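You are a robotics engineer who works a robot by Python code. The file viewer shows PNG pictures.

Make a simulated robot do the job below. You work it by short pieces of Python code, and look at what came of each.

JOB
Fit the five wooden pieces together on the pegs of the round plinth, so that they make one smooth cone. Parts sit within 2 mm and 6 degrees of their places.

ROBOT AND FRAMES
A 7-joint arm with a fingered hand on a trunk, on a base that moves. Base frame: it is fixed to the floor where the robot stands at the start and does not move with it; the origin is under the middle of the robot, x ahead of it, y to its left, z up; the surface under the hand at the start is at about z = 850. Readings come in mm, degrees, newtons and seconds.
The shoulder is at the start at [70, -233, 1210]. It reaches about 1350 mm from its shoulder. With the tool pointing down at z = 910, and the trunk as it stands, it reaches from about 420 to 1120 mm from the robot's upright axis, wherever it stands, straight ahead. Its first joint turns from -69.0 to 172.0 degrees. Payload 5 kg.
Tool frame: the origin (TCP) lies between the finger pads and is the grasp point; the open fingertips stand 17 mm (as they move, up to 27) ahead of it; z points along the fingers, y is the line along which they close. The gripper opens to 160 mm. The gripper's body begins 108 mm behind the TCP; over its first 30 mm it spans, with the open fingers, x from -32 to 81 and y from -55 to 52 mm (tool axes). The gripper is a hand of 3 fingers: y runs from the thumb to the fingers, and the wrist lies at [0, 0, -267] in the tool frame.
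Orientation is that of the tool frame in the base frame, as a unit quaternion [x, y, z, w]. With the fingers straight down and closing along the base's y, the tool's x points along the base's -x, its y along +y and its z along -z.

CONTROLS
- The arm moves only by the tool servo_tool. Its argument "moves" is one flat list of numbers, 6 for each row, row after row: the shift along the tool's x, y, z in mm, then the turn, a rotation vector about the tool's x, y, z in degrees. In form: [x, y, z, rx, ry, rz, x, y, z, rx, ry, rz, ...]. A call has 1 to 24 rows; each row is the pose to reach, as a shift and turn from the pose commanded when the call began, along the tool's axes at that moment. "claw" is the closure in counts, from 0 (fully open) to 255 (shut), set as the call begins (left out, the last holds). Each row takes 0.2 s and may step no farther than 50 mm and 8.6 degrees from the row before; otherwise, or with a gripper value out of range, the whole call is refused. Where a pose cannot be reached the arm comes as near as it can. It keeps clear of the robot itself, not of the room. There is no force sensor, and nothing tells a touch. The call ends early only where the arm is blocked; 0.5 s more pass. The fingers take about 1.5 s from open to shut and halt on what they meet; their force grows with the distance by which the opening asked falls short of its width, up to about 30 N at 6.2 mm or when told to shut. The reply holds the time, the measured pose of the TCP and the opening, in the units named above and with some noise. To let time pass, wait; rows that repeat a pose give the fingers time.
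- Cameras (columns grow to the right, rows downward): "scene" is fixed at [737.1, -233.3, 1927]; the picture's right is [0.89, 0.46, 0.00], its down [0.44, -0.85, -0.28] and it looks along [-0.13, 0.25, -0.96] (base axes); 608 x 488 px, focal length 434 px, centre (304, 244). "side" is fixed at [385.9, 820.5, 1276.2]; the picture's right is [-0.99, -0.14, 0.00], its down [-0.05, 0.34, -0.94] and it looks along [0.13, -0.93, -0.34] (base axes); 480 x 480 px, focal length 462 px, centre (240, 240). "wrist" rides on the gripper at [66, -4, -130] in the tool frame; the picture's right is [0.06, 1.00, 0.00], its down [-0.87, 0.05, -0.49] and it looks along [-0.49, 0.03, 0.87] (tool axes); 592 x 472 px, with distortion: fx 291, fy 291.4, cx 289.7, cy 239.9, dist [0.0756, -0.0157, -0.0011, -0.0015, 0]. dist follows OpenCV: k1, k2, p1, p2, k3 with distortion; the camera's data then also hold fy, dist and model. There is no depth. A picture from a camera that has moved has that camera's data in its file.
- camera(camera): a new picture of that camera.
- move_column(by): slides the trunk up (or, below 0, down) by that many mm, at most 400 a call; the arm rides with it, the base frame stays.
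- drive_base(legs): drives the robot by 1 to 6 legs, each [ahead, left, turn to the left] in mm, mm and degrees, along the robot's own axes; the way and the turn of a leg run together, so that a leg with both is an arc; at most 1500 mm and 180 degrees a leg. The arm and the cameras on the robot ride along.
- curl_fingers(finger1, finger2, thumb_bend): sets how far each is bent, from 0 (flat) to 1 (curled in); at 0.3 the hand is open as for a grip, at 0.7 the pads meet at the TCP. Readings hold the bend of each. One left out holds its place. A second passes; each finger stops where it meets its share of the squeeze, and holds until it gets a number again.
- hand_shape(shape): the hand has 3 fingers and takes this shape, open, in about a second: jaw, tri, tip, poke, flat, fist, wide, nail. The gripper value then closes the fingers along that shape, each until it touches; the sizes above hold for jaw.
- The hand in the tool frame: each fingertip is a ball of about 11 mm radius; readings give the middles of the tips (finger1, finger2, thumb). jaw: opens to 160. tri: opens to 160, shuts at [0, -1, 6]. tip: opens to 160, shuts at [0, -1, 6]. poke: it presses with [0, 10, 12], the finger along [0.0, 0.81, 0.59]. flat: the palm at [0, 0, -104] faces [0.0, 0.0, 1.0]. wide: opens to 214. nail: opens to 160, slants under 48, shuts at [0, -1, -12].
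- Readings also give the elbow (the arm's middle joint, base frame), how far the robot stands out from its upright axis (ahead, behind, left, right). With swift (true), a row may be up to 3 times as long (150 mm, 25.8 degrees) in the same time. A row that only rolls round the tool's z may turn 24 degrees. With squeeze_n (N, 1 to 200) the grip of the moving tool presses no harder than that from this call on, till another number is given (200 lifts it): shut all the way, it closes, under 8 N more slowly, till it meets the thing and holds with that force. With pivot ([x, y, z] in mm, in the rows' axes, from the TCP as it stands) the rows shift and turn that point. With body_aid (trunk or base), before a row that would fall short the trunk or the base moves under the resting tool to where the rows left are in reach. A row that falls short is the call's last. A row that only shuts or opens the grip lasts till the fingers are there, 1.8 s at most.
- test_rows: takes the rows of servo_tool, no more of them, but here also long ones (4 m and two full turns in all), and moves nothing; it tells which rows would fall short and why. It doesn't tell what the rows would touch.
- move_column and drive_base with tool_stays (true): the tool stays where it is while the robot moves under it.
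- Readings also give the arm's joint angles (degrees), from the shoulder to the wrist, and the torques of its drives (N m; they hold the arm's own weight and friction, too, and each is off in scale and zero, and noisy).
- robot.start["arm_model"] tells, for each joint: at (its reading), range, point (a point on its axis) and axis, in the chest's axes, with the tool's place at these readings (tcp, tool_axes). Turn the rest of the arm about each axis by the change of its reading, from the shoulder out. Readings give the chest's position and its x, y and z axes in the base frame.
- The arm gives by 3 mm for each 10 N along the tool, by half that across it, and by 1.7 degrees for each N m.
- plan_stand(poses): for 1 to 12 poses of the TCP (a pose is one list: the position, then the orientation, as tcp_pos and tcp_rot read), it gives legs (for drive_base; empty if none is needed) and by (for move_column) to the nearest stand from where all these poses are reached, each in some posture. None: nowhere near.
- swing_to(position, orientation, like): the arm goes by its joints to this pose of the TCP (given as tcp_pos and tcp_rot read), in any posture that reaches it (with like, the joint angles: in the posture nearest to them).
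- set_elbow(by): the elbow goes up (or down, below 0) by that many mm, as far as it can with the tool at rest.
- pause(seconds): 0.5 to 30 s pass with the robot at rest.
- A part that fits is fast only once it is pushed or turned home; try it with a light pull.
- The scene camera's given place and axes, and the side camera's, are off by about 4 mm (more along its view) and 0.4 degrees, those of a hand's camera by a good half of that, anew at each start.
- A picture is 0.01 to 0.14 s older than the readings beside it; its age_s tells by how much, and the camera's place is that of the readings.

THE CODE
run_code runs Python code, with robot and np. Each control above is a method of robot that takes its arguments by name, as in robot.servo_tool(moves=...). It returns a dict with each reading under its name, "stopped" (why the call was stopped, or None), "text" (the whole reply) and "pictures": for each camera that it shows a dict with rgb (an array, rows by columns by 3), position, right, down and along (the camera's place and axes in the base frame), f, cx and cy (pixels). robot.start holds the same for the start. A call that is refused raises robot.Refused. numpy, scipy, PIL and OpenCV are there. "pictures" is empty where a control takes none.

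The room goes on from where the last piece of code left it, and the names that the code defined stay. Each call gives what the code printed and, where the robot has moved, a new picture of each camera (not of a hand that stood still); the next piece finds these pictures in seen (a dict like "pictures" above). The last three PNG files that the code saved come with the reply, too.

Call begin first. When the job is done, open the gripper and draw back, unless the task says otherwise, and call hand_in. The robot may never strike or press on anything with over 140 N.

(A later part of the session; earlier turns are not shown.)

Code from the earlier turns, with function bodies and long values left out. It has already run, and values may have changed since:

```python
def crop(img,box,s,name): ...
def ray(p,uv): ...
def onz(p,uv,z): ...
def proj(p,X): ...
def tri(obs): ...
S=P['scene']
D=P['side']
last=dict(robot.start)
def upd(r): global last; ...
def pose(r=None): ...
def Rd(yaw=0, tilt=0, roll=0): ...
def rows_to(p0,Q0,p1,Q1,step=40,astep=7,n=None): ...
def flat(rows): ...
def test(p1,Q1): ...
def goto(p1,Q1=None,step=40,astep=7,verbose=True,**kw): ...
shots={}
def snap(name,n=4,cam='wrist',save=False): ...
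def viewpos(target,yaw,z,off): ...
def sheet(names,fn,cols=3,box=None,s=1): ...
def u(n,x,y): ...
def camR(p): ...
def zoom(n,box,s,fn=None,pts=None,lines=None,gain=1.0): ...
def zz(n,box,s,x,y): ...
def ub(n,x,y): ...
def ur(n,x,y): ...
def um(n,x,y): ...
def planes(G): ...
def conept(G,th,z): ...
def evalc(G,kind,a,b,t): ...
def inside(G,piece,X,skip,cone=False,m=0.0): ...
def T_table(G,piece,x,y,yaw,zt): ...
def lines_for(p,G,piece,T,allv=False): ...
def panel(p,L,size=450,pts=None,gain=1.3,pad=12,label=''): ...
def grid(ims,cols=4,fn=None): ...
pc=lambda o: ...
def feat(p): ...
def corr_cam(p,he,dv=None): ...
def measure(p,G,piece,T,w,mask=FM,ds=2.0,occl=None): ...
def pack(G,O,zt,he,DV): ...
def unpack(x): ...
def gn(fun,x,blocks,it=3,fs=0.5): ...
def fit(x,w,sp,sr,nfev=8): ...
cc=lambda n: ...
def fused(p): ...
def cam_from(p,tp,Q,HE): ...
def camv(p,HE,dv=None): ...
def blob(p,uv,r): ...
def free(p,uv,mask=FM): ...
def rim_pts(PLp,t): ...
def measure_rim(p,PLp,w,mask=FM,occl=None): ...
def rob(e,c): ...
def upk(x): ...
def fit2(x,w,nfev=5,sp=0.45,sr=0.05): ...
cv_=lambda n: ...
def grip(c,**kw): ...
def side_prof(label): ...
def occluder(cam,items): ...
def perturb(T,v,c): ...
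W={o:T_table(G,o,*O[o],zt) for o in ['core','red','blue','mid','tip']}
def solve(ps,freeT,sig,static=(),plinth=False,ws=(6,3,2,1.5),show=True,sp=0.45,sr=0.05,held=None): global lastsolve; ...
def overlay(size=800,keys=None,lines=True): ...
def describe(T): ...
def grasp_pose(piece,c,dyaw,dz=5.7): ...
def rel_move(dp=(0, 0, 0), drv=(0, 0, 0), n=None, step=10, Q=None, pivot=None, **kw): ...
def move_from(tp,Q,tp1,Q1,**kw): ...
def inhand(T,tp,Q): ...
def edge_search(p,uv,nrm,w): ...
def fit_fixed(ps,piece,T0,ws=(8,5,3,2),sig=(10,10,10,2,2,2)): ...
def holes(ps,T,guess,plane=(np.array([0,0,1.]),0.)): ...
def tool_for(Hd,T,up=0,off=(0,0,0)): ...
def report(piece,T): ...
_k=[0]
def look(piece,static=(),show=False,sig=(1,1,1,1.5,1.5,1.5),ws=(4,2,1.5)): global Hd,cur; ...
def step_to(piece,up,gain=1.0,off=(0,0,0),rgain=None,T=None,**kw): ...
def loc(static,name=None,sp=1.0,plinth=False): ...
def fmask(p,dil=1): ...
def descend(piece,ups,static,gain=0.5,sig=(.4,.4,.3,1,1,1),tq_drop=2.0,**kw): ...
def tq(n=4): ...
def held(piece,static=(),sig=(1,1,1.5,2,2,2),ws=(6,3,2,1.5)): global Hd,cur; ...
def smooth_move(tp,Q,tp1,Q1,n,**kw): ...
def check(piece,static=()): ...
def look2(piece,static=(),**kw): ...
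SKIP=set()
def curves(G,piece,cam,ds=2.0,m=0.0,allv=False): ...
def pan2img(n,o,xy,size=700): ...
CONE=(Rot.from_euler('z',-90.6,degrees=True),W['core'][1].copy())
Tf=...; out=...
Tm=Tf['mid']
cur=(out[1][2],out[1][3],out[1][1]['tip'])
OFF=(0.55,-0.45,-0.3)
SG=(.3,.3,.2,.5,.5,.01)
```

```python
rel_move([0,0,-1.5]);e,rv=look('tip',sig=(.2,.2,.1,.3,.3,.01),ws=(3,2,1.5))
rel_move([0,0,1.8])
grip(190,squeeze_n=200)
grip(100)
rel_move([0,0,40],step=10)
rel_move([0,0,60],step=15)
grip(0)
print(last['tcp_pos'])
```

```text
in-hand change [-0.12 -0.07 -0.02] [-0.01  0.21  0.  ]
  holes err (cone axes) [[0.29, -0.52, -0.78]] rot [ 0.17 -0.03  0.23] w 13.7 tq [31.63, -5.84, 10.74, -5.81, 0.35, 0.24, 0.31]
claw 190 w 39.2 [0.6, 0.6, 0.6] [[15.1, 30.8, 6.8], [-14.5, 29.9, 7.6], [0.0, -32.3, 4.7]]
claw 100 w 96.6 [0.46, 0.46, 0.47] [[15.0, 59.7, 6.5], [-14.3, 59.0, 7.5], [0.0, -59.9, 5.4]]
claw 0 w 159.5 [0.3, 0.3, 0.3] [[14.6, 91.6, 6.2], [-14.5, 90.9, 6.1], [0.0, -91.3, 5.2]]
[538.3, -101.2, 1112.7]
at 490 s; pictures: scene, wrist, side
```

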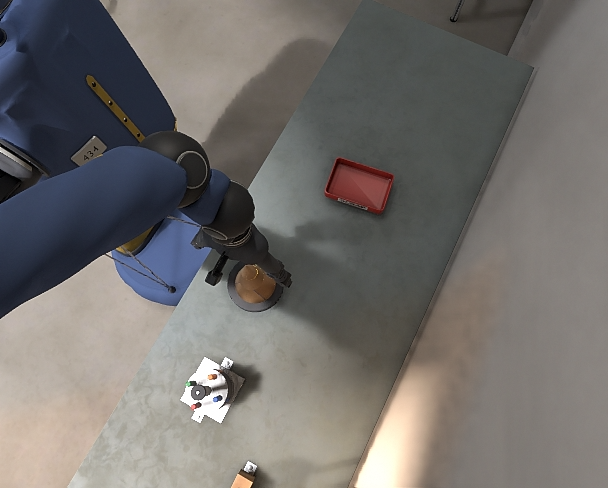

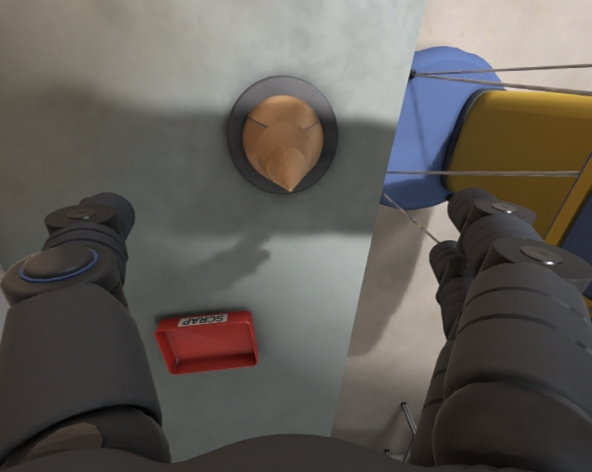

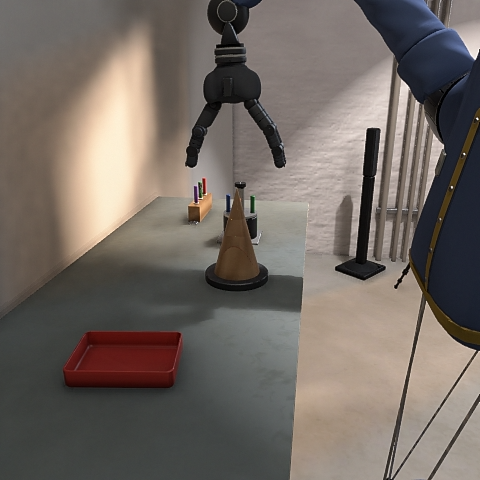

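```python
W['tip']=cur[2]
goto([700,-101,1120],Rd(135),step=25,verbose=False)
goto([700,-101,1080],Rd(180),step=25,verbose=False);snap('f0')
Qv=Rd(180,-25)
t=test([690,-101,965],Qv);print(t[:200])
ns=['f0']
if t.startswith('every'):
    goto([690,-101,965],Qv,step=20);snap('f1');ns.append('f1')
    goto([700,-101,1090],Rd(180),step=25,verbose=False)
goto([650,30,1090],Rd(230),step=25,verbose=False)
Qv=Rd(240,-25);pos=[615,35,975]
t=test(pos,Qv);print(t[:200])
if t.startswith('every'):
    goto(pos,Qv,step=20);snap('f2');ns.append('f2')
    goto([650,50,1100],Rd(230),step=25,verbose=False)
FL=[1,1,1,1,1,.3]
Tf,out=solve([shots[n] for n in ns],{k:W[k] for k in ['red','blue','core','mid','tip']},{k:FL for k in W},plinth=True,ws=(3,2,1.5),show=False)
for k in Tf: print(k,end='');report(k,Tf[k])
ims=[]
for n,o in zip(ns,out):
    pts=proj(o[0],CONE[0].apply(np.array([[60,0,0],[-60,0,0],[0,60,0],[0,-60,0],[0,0,190]]))+CONE[1])
    ims.append(panel(shots[n],[q[None] for q in pts],640,gain=1.3,label=n))
grid(ims,3)
```

```text
every row is in reach
fingertips at the last pose, as now bent (base frame): [[700.0, -191.0, 953.0], [673.0, -191.0, 966.0], [686.0, -8.0, 961.0]]
at [ 688.7 -100.3  964.9] err [-1.3  0.7 -0.1] rot err [ 0.11  0.43 -0.02] j [123.6, 18.2, -131.3, 97.9, -66.0, 51.6, -110.0] w 160.0
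every row is in reach
fingertips at the last pose, as now bent (base frame): [[701.0, 0.0, 964.0], [687.0, -23.0, 977.0], [536.0, 80.0, 972.0]]
at [616.3  35.2 975.2] err [1.3 0.2 0.2] rot err [ 0.1   0.22 -0.36] j [131.9, -4.8, -130.4, 103.9, -62.9, 47.7, -147.6] w 160.0
red  holes err (cone axes) [[0.09, -0.28, -0.22], [-0.09, -0.28, -0.43]] rot [ 0.34 -0.25 -0.3 ] w 160.0 tq [38.81, 4.05, 13.04, -10.85, 0.08, 0.13, 0.18]
blue  holes err (cone axes) [[0.38, 0.54, -0.27], [0.08, 0.55, -0.27]] rot [ 0.  -0.1 -0.7] w 160.0 tq [38.81, 4.05, 13.04, -10.85, 0.08, 0.13, 0.18]
core  holes err (cone axes) [[0.29, -0.28, -0.13], [0.23, -0.29, -0.09]] rot [ 0.08 -0.4   0.07] w 160.0 tq [38.81, 4.05, 13.04, -10.85, 0.08, 0.13, 0.18]
mid  holes err (cone axes) [[0.16, -0.19, -0.55], [0.17, -0.15, -0.61]] rot [0.24 0.05 0.05] w 160.0 tq [38.81, 4.05, 13.04, -10.85, 0.08, 0.13, 0.18]
tip  holes err (cone axes) [[0.34, -0.91, -0.54]] rot [0.36 0.08 0.23] w 160.0 tq [38.81, 4.05, 13.04, -10.85, 0.08, 0.13, 0.18]
at 504 s; pictures: scene, wrist, side, g33.png
```

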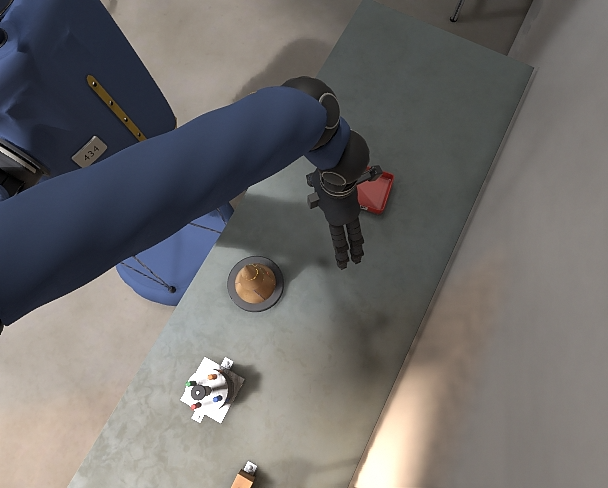

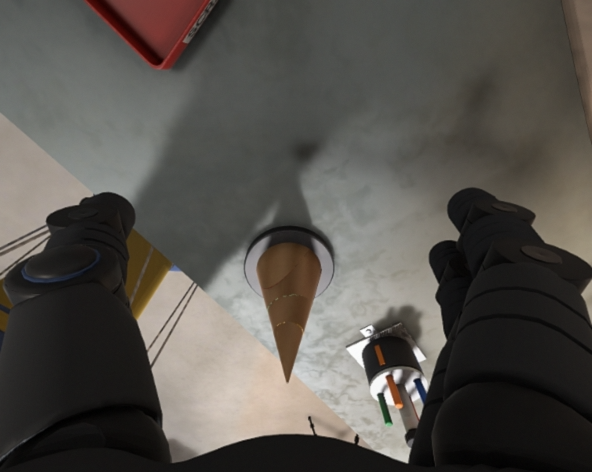

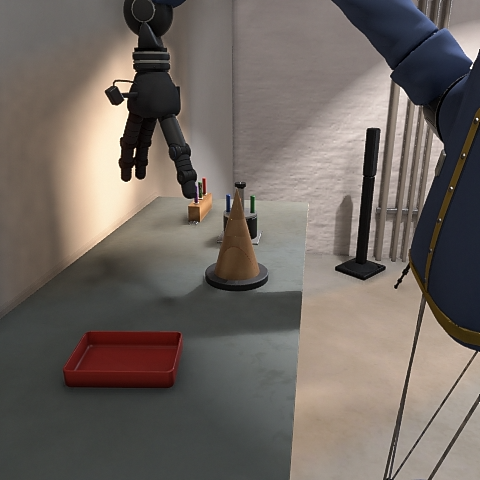

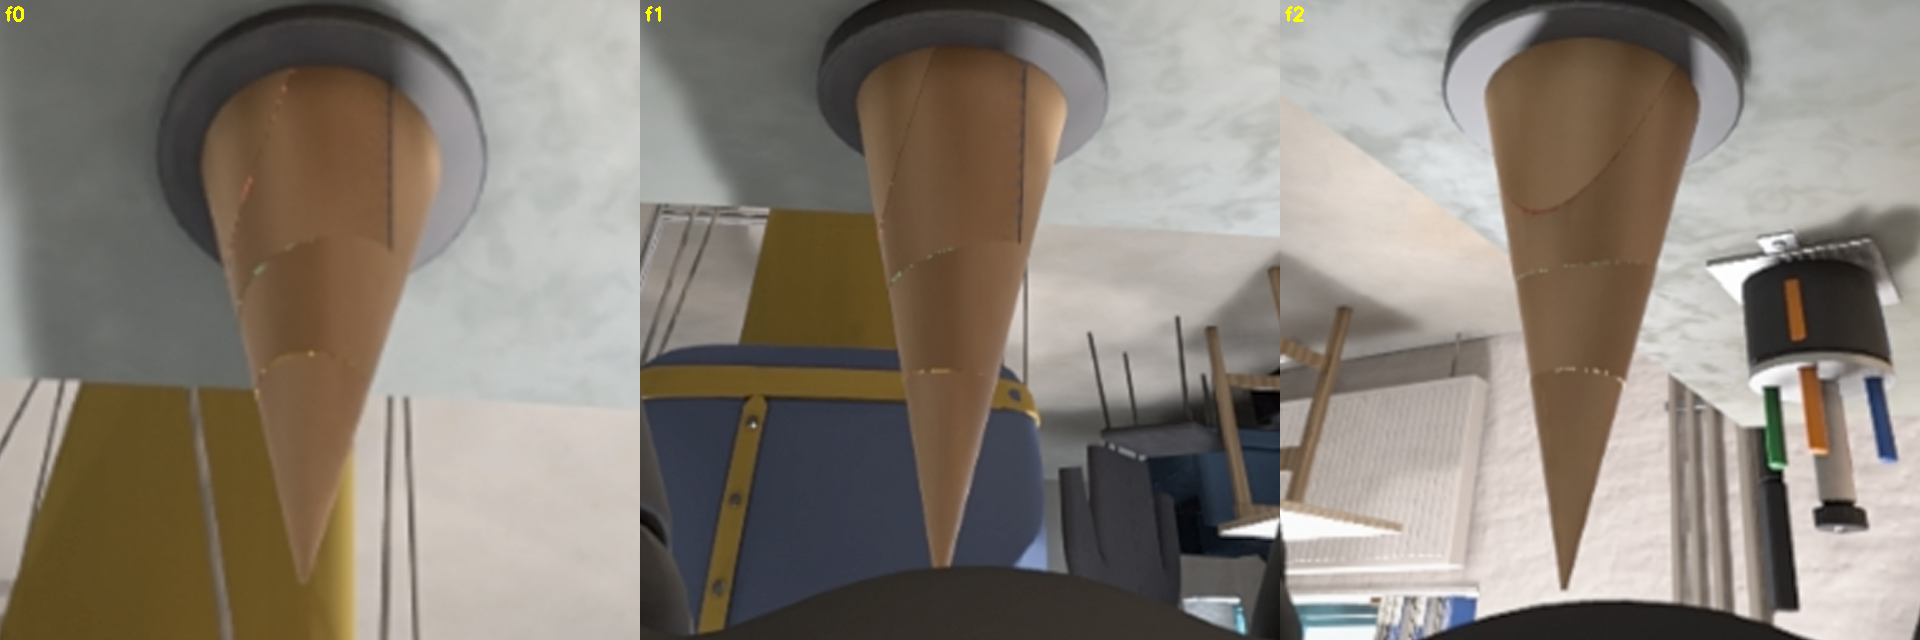

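```python
goto([640,150,1140],Rd(140),step=30,verbose=False)
goto([600,300,1141],Rd(60),step=30)
upd(robot.pause(seconds=3))
a=snap('end_scene',4,'scene');b=snap('end_side',4,'side')
grid([zoom(S,(160,130,430,488),2),zoom(a,(160,130,430,488),2)],2)
grid([zoom(D,(50,160,310,400),3),zoom(b,(50,160,310,400),3)],2)
```

```text
at [ 600.8  299.5 1141.4] err [ 0.8 -0.5  0.4] rot err [-0.16  0.04  0.1 ] j [132.0, -7.3, -103.1, 90.9, -69.9, 41.1, 40.7] w 160.0
at 513 s; pictures: scene, wrist, side, g34.png, g35.png
```

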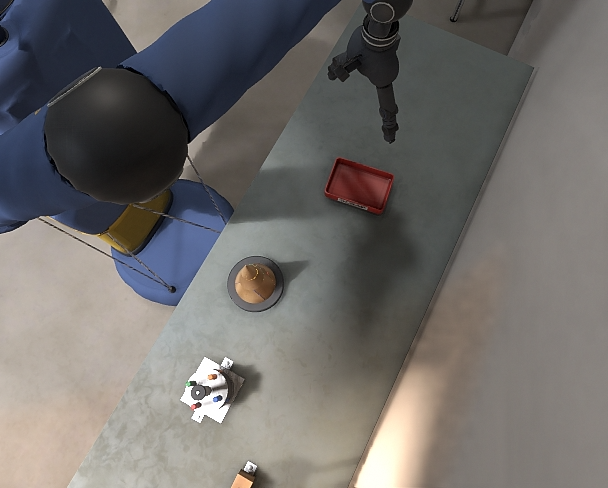

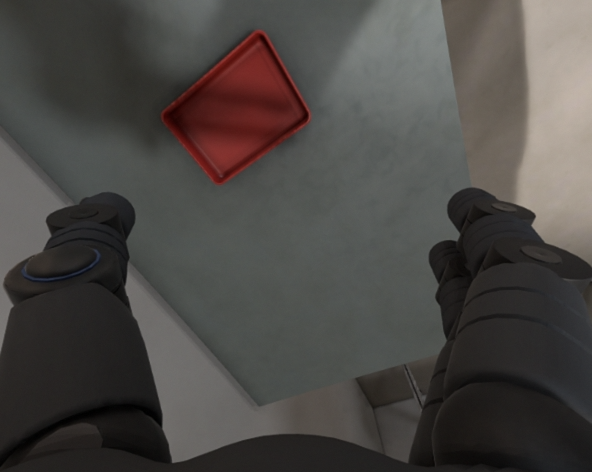

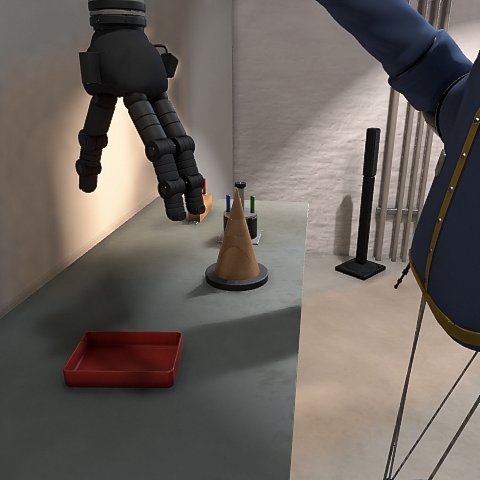

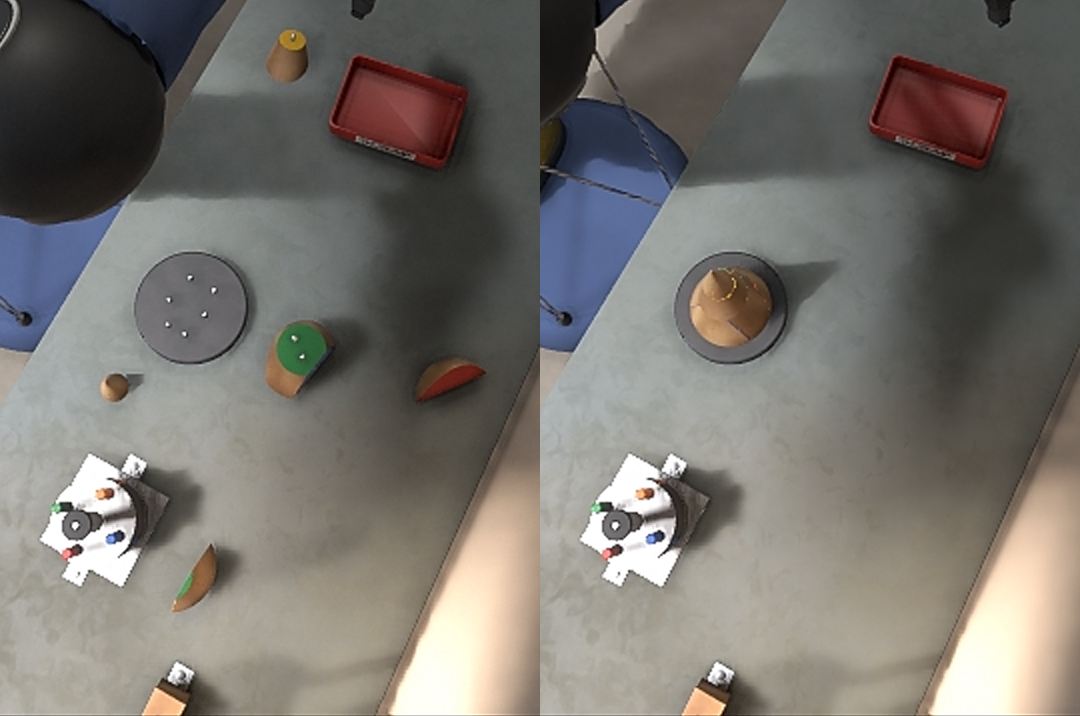

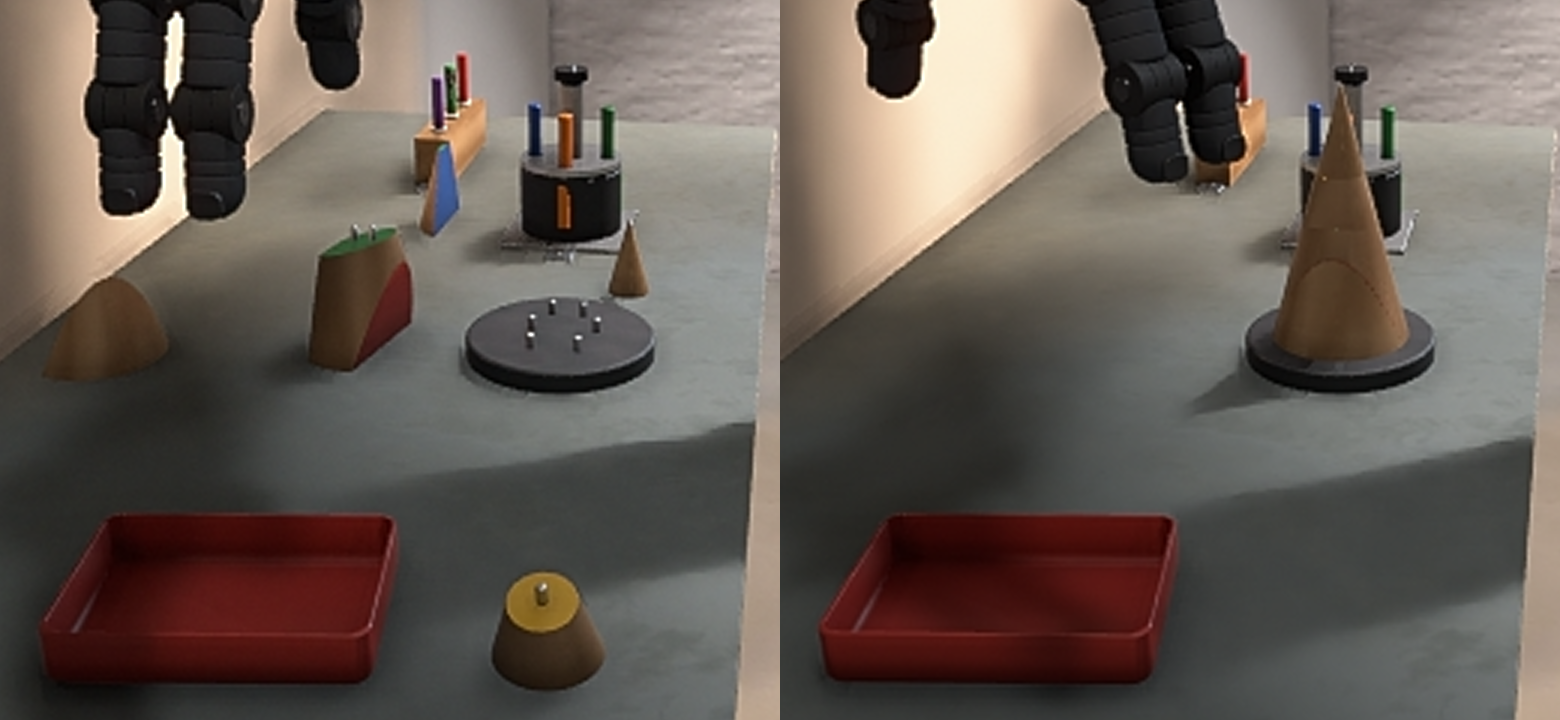

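Request:
hand_in()

```text
Handed in.
```

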